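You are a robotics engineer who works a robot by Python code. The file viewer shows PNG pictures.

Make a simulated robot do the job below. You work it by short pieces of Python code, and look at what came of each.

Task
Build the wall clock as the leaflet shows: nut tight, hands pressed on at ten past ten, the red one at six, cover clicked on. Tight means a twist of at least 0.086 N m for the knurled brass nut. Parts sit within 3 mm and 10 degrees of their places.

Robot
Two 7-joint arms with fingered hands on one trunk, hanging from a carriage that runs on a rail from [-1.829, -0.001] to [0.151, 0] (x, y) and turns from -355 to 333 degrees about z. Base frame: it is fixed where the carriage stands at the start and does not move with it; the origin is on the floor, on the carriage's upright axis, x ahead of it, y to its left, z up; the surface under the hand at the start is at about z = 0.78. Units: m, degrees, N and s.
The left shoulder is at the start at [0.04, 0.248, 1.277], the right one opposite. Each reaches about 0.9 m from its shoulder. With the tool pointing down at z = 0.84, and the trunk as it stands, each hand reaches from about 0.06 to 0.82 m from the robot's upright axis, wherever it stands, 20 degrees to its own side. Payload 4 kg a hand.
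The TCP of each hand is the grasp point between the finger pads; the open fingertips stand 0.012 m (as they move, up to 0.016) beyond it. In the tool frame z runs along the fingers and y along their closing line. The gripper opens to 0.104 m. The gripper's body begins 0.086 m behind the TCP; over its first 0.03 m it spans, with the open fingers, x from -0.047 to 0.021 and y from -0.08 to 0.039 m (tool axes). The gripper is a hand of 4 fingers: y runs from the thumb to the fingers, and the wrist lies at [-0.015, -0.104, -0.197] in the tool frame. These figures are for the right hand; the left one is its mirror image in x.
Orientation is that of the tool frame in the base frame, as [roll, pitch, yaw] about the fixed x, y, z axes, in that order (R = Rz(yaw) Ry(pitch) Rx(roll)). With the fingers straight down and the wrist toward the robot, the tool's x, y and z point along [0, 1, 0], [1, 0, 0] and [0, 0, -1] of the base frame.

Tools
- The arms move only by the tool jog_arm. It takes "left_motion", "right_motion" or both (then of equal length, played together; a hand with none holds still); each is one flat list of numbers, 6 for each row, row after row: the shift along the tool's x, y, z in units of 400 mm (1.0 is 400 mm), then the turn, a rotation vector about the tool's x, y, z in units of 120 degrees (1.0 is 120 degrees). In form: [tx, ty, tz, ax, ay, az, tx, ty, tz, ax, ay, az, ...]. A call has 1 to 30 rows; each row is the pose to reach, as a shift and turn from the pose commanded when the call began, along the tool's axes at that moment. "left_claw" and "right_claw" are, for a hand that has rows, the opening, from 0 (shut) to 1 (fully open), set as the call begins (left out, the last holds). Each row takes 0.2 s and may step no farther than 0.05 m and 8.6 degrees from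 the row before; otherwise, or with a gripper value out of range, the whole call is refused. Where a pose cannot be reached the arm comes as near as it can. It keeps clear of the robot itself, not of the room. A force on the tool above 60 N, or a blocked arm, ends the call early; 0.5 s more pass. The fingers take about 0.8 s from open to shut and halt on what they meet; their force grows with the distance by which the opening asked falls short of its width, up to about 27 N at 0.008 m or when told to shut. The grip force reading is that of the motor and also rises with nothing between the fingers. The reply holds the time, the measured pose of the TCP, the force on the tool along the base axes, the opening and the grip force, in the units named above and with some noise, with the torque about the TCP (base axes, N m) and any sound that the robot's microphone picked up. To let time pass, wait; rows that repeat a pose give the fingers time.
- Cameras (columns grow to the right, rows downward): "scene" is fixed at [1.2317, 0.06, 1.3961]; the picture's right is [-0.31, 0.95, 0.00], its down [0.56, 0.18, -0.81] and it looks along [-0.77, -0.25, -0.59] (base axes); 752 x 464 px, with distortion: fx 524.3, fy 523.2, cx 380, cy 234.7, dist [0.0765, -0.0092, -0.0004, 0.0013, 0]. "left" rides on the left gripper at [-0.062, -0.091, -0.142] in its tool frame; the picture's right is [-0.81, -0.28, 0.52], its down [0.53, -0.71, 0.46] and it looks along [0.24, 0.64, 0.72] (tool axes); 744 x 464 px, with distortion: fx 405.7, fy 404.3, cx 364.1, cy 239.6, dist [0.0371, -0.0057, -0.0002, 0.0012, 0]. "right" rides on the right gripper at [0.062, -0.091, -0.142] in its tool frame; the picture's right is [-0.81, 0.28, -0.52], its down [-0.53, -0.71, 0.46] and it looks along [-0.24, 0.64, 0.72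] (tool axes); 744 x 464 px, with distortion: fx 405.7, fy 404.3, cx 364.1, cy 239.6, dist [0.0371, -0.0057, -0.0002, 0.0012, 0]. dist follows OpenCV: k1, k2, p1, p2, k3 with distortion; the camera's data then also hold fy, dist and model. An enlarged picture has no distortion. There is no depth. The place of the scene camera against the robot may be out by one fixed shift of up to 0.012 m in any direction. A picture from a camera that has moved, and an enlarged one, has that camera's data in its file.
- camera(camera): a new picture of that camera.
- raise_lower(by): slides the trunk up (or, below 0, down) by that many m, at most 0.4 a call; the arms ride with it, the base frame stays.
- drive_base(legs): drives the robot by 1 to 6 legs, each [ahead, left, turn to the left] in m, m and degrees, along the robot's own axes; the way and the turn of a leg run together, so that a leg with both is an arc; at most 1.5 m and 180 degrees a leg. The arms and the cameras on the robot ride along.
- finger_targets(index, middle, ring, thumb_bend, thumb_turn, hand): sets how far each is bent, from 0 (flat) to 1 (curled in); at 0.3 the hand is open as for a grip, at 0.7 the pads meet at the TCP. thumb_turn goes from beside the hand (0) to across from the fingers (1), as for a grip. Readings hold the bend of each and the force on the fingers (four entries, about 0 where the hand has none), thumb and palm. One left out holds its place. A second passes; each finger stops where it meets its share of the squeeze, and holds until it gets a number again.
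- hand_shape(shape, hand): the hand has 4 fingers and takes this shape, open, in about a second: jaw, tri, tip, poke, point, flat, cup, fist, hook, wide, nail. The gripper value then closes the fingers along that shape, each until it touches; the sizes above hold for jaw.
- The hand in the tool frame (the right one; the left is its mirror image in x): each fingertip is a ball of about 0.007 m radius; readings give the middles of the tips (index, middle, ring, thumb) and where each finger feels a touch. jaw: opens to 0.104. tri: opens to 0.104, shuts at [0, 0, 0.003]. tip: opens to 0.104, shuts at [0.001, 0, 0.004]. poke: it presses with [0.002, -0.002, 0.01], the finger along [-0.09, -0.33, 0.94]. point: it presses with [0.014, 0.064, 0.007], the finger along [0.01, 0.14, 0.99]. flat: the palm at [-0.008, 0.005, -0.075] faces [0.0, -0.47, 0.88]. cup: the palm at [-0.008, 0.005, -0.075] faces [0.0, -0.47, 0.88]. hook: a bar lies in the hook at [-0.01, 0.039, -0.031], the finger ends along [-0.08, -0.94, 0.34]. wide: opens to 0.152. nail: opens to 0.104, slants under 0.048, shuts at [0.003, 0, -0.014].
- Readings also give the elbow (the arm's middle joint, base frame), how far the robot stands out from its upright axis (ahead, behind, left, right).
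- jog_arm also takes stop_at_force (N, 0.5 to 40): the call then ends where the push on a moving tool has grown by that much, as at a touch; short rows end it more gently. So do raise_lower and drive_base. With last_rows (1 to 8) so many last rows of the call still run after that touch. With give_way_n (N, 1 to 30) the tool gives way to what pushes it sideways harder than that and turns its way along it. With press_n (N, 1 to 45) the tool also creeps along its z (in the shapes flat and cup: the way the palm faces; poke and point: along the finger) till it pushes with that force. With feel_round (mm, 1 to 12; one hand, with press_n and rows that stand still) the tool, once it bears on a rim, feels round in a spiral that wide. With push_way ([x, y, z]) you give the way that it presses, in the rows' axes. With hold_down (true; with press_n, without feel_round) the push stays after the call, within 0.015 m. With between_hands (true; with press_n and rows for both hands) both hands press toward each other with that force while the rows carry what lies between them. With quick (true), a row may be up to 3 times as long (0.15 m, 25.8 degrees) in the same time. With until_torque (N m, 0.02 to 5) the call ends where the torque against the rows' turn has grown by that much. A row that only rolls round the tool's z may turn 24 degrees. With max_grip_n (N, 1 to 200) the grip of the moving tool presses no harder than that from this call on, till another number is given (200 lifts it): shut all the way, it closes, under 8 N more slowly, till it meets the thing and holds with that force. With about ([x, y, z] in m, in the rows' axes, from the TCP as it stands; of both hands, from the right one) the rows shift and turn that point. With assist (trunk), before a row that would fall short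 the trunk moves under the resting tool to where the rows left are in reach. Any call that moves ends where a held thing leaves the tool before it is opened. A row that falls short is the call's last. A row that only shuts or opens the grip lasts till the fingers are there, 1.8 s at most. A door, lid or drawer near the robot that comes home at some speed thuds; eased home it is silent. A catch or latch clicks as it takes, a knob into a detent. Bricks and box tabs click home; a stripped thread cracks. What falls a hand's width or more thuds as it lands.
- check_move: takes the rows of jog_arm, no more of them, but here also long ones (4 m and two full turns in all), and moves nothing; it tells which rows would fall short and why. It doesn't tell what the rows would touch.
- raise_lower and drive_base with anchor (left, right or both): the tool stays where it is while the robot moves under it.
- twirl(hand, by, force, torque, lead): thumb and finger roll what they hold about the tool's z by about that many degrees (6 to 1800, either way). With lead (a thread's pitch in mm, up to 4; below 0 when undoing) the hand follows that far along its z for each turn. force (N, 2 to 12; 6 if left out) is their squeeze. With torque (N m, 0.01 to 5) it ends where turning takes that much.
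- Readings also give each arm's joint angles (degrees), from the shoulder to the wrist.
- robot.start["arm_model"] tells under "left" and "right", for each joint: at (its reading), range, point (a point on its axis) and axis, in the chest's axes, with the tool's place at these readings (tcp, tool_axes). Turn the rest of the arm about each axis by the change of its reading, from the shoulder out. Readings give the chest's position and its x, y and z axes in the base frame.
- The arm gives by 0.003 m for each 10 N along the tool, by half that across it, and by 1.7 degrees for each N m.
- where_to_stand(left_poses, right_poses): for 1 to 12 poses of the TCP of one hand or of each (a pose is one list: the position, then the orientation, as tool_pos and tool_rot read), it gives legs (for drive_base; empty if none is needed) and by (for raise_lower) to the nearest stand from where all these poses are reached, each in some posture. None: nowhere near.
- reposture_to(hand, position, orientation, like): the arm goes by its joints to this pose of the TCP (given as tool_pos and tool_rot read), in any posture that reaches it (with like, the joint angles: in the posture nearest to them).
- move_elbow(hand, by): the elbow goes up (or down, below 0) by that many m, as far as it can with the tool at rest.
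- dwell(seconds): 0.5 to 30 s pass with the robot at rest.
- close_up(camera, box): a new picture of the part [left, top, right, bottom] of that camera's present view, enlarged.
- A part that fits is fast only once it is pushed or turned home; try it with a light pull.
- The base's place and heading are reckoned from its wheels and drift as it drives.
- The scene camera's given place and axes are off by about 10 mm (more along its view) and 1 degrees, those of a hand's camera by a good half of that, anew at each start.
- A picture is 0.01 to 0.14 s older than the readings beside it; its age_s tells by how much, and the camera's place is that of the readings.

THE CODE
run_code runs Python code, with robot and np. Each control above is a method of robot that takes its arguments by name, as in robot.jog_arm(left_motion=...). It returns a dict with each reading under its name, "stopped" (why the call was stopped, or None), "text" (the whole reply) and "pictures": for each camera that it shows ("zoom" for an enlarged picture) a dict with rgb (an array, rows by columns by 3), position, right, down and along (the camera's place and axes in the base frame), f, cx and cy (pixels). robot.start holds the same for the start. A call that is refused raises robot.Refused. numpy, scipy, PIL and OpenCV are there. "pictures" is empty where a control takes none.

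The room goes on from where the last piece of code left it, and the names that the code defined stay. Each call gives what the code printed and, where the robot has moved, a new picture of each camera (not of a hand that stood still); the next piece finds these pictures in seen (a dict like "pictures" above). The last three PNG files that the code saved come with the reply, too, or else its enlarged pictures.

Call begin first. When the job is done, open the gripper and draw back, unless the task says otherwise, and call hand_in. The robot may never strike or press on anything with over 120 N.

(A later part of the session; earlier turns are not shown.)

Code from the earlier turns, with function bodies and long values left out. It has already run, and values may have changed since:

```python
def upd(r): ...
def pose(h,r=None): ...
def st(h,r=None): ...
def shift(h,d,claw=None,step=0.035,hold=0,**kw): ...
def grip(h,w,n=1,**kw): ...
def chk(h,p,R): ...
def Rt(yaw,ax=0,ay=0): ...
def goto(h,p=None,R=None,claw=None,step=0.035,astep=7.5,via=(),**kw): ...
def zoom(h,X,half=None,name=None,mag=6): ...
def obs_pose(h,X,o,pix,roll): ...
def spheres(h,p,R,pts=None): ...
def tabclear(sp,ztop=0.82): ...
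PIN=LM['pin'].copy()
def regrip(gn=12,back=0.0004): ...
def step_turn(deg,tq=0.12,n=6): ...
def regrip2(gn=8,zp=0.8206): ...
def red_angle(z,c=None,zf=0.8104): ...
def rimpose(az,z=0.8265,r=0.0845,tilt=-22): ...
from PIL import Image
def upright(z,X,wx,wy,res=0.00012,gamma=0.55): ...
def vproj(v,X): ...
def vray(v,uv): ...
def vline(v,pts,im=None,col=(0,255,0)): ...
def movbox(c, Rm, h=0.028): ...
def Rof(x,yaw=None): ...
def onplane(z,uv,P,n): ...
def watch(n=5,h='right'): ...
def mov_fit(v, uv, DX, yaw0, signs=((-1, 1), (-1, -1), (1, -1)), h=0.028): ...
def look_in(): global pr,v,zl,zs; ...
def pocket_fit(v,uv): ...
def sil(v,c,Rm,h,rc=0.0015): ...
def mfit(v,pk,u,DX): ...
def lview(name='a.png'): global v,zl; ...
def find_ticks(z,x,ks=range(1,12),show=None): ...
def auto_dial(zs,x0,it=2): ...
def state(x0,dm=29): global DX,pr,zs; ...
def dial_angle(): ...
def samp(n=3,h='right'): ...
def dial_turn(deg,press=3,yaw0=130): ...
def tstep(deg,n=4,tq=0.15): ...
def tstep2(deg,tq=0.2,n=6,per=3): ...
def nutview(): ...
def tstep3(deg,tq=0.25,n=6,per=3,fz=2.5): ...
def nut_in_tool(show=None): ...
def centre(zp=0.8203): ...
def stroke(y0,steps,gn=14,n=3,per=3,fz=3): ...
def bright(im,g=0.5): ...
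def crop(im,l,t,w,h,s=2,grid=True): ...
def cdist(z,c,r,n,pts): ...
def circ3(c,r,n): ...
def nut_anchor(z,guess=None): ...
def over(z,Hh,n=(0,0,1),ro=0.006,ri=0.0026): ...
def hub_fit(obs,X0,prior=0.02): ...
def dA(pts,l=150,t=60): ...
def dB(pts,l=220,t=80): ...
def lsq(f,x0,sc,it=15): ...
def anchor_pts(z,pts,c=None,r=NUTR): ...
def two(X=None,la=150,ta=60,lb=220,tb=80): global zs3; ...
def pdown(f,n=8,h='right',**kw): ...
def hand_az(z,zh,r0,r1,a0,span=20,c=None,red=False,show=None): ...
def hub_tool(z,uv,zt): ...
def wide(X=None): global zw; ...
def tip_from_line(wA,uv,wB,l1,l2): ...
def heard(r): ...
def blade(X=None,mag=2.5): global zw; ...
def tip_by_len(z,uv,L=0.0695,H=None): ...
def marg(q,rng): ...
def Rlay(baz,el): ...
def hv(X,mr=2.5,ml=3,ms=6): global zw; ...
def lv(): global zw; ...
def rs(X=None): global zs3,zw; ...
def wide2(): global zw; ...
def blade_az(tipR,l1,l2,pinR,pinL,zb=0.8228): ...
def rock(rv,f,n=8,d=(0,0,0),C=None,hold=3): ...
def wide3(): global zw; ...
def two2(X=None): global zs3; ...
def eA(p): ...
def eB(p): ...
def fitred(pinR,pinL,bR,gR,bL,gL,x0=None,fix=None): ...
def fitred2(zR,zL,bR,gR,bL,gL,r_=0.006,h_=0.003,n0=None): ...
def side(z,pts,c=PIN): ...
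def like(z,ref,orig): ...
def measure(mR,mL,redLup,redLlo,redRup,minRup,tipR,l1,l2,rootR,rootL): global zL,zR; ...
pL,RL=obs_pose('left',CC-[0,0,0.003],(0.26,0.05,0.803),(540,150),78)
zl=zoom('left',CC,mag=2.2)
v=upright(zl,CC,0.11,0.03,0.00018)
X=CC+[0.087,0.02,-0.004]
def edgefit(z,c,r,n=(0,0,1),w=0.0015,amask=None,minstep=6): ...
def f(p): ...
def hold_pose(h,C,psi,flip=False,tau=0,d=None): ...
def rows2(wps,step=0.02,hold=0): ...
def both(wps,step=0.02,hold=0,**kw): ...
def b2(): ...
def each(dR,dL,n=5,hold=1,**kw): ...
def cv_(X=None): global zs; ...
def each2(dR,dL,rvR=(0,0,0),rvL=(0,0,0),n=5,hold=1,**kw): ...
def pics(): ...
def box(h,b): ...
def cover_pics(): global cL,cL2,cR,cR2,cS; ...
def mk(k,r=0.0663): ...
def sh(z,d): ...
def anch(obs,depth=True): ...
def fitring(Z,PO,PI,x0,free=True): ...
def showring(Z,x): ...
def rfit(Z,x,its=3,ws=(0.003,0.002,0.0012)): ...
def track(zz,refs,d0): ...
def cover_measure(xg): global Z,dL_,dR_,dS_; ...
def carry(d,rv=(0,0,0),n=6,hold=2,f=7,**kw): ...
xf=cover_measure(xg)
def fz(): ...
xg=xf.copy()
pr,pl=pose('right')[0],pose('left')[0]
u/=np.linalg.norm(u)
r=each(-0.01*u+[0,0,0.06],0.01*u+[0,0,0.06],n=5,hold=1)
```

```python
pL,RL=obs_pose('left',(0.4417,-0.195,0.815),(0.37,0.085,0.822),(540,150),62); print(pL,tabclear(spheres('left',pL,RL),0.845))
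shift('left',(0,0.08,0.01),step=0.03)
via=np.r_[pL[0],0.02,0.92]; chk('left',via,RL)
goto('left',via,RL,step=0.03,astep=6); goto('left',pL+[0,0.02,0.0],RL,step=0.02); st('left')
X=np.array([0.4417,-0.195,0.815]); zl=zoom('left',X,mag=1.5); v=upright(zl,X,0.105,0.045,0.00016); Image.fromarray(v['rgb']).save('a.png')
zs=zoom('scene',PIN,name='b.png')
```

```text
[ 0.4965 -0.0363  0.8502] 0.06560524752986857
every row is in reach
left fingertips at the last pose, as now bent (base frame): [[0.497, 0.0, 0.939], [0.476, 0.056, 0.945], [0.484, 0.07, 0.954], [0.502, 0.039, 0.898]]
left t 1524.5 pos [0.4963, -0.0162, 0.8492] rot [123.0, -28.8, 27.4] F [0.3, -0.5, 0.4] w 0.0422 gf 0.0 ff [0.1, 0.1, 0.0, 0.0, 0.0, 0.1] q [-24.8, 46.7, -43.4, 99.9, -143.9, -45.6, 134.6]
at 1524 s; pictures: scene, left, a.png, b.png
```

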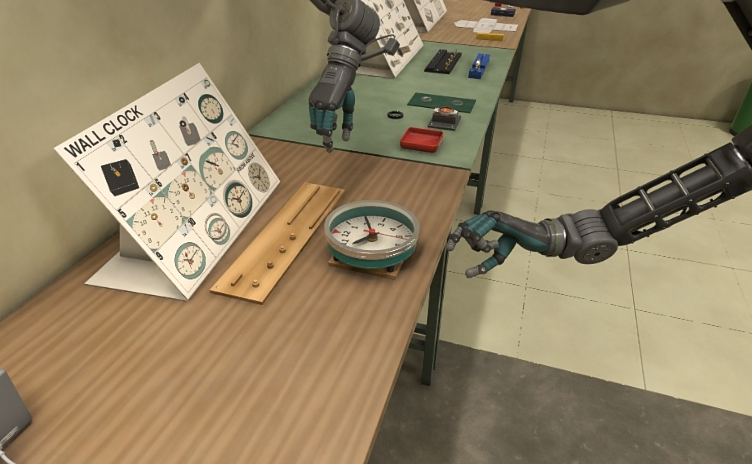

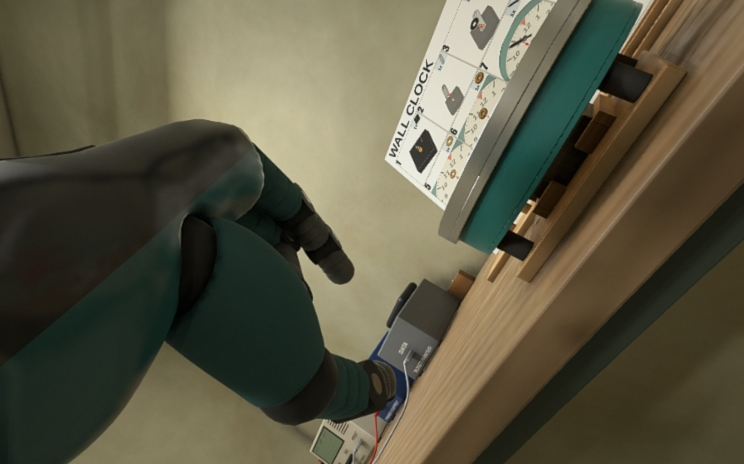

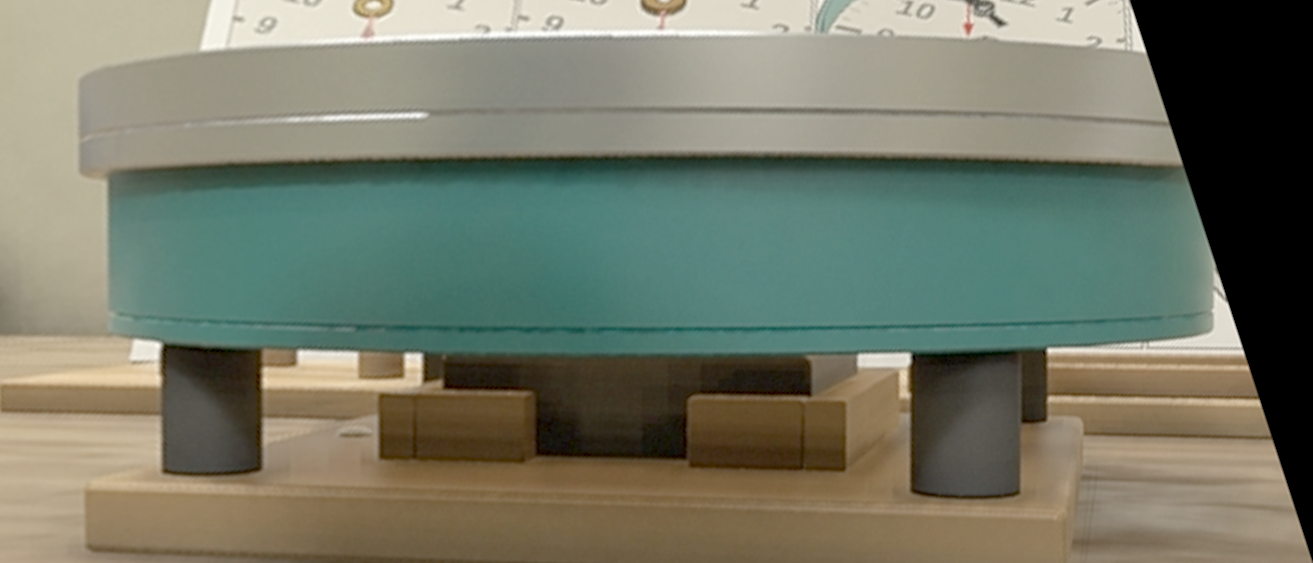

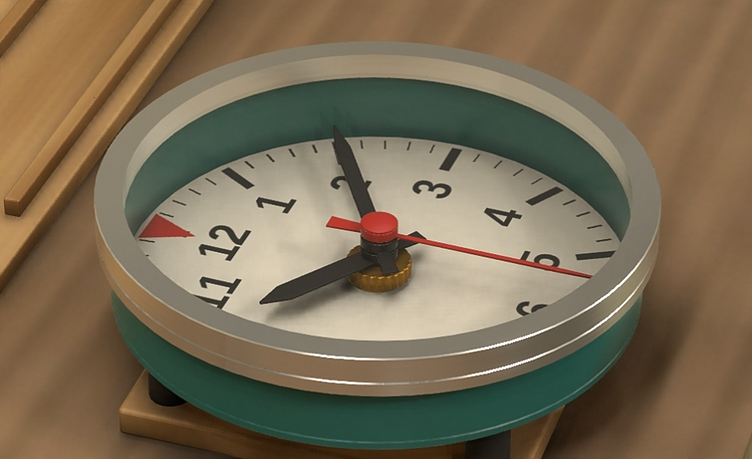

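```python
shift('left',(0,0.08,0.08),step=0.03)
upd(robot.raise_lower(by=0.12))
grip('left',0.104,n=4); grip('right',0.104,n=4)
r=upd(robot.dwell(seconds=2)); b2()
now=robot.camera(camera='scene')['pictures']['scene']['rgb']; s0=robot.start['pictures']['scene']['rgb']
Image.fromarray(np.vstack([s0,now])).save('a.png')
zs=zoom('scene',PIN,name='b.png'); print(dial_angle())
```

```text
t 1541.3 tool_pos:[0.3377, -0.2989, 1.0725] | tool_rot:[-179.9, -2.1, 77.9] | contact_force:[0.3, -0.3, 0.7] | mean force:[0.0, 0.03, 0.03] | grip_width:0.0983 | finger_force:0.0 | finger forces:[0.1, 0.0, 0.1, 0.1, 0.0, 0.1] | tips [0.0001, 0.0585, 0.002] [0.0004, -0.0605, 0.001]
t 1541.3 tool_pos:[0.4972, 0.0621, 1.051] | tool_rot:[123.1, -28.8, 27.5] | contact_force:[-0.1, -0.3, 0.2] | mean force:[0.18, -0.29, -0.07] | grip_width:0.0987 | finger_force:0.1 | finger forces:[0.0, 0.0, 0.0, 0.0, 0.0, 0.0] | tips [0.0007, 0.0587, 0.0018] [-0.0001, -0.0599, 0.0009]
(np.float64(-91.9), np.float64(-95.4), 343)
at 1541 s; pictures: scene, right, left, a.png, b.png
```

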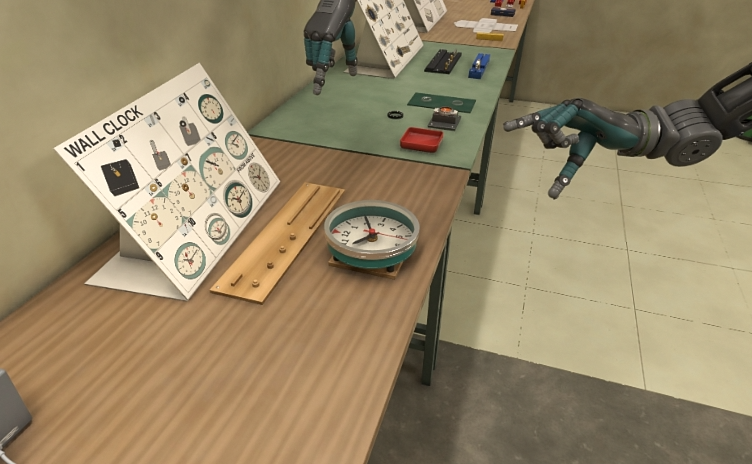

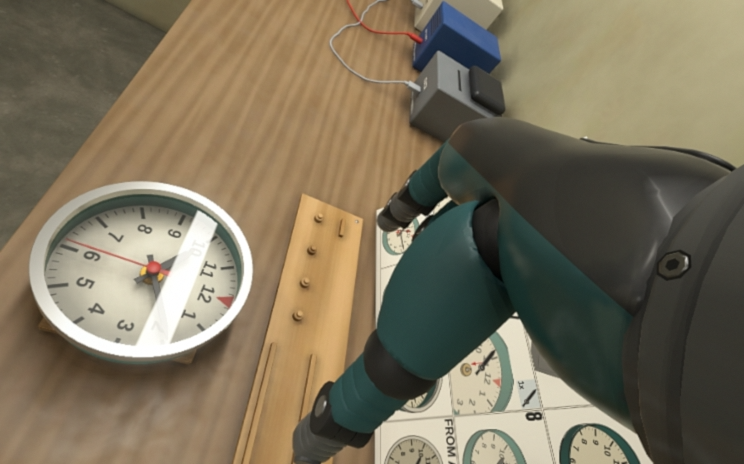

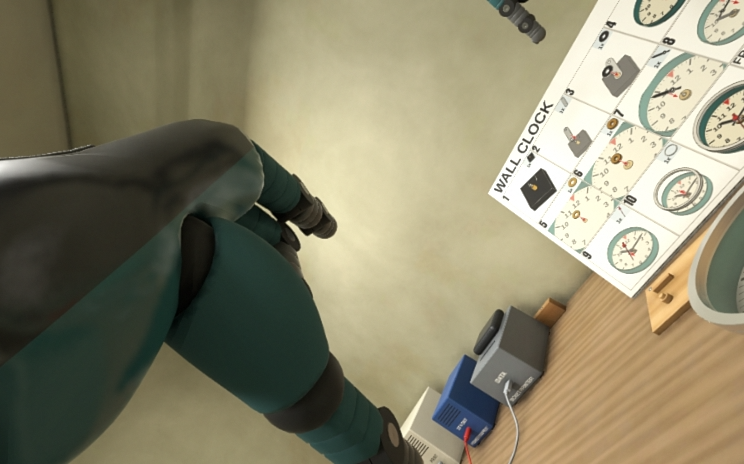

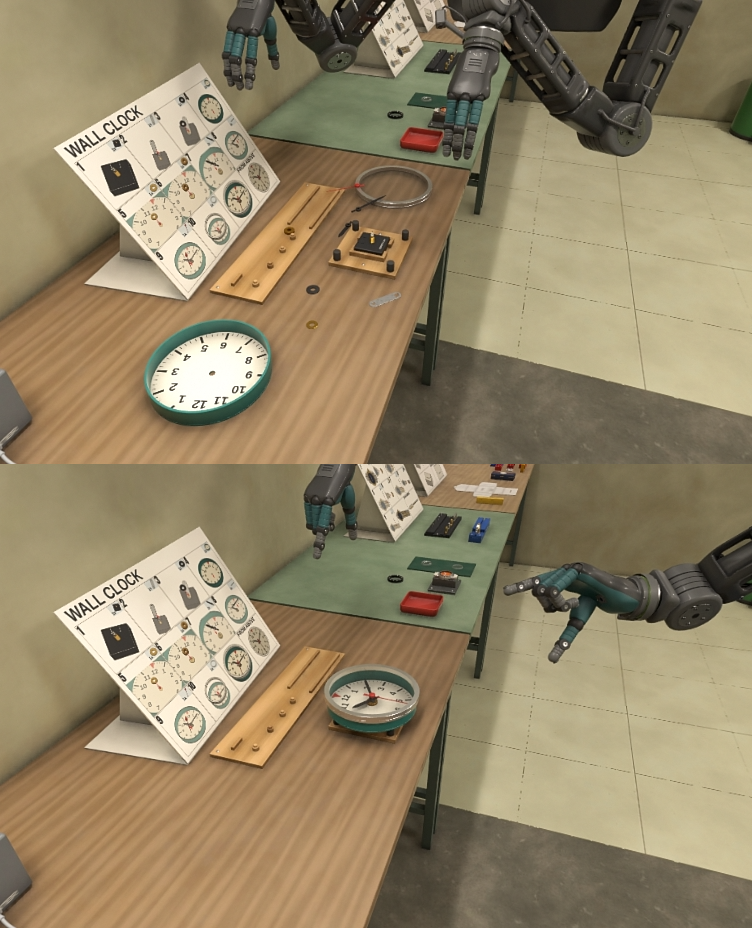

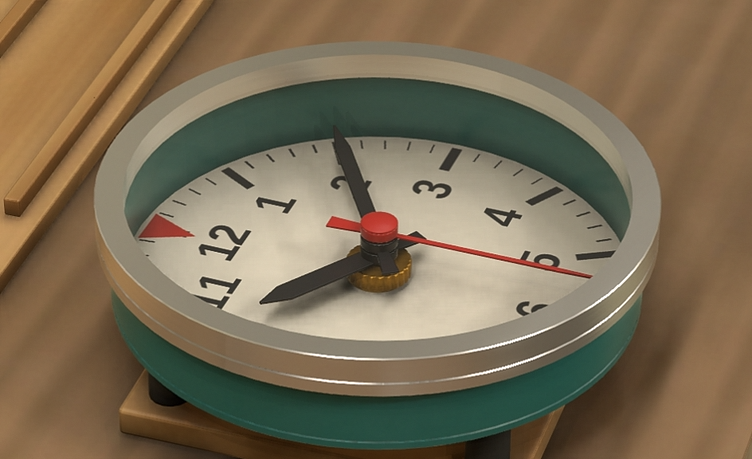

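Request:
hand_in()

```text
Handed in.
```

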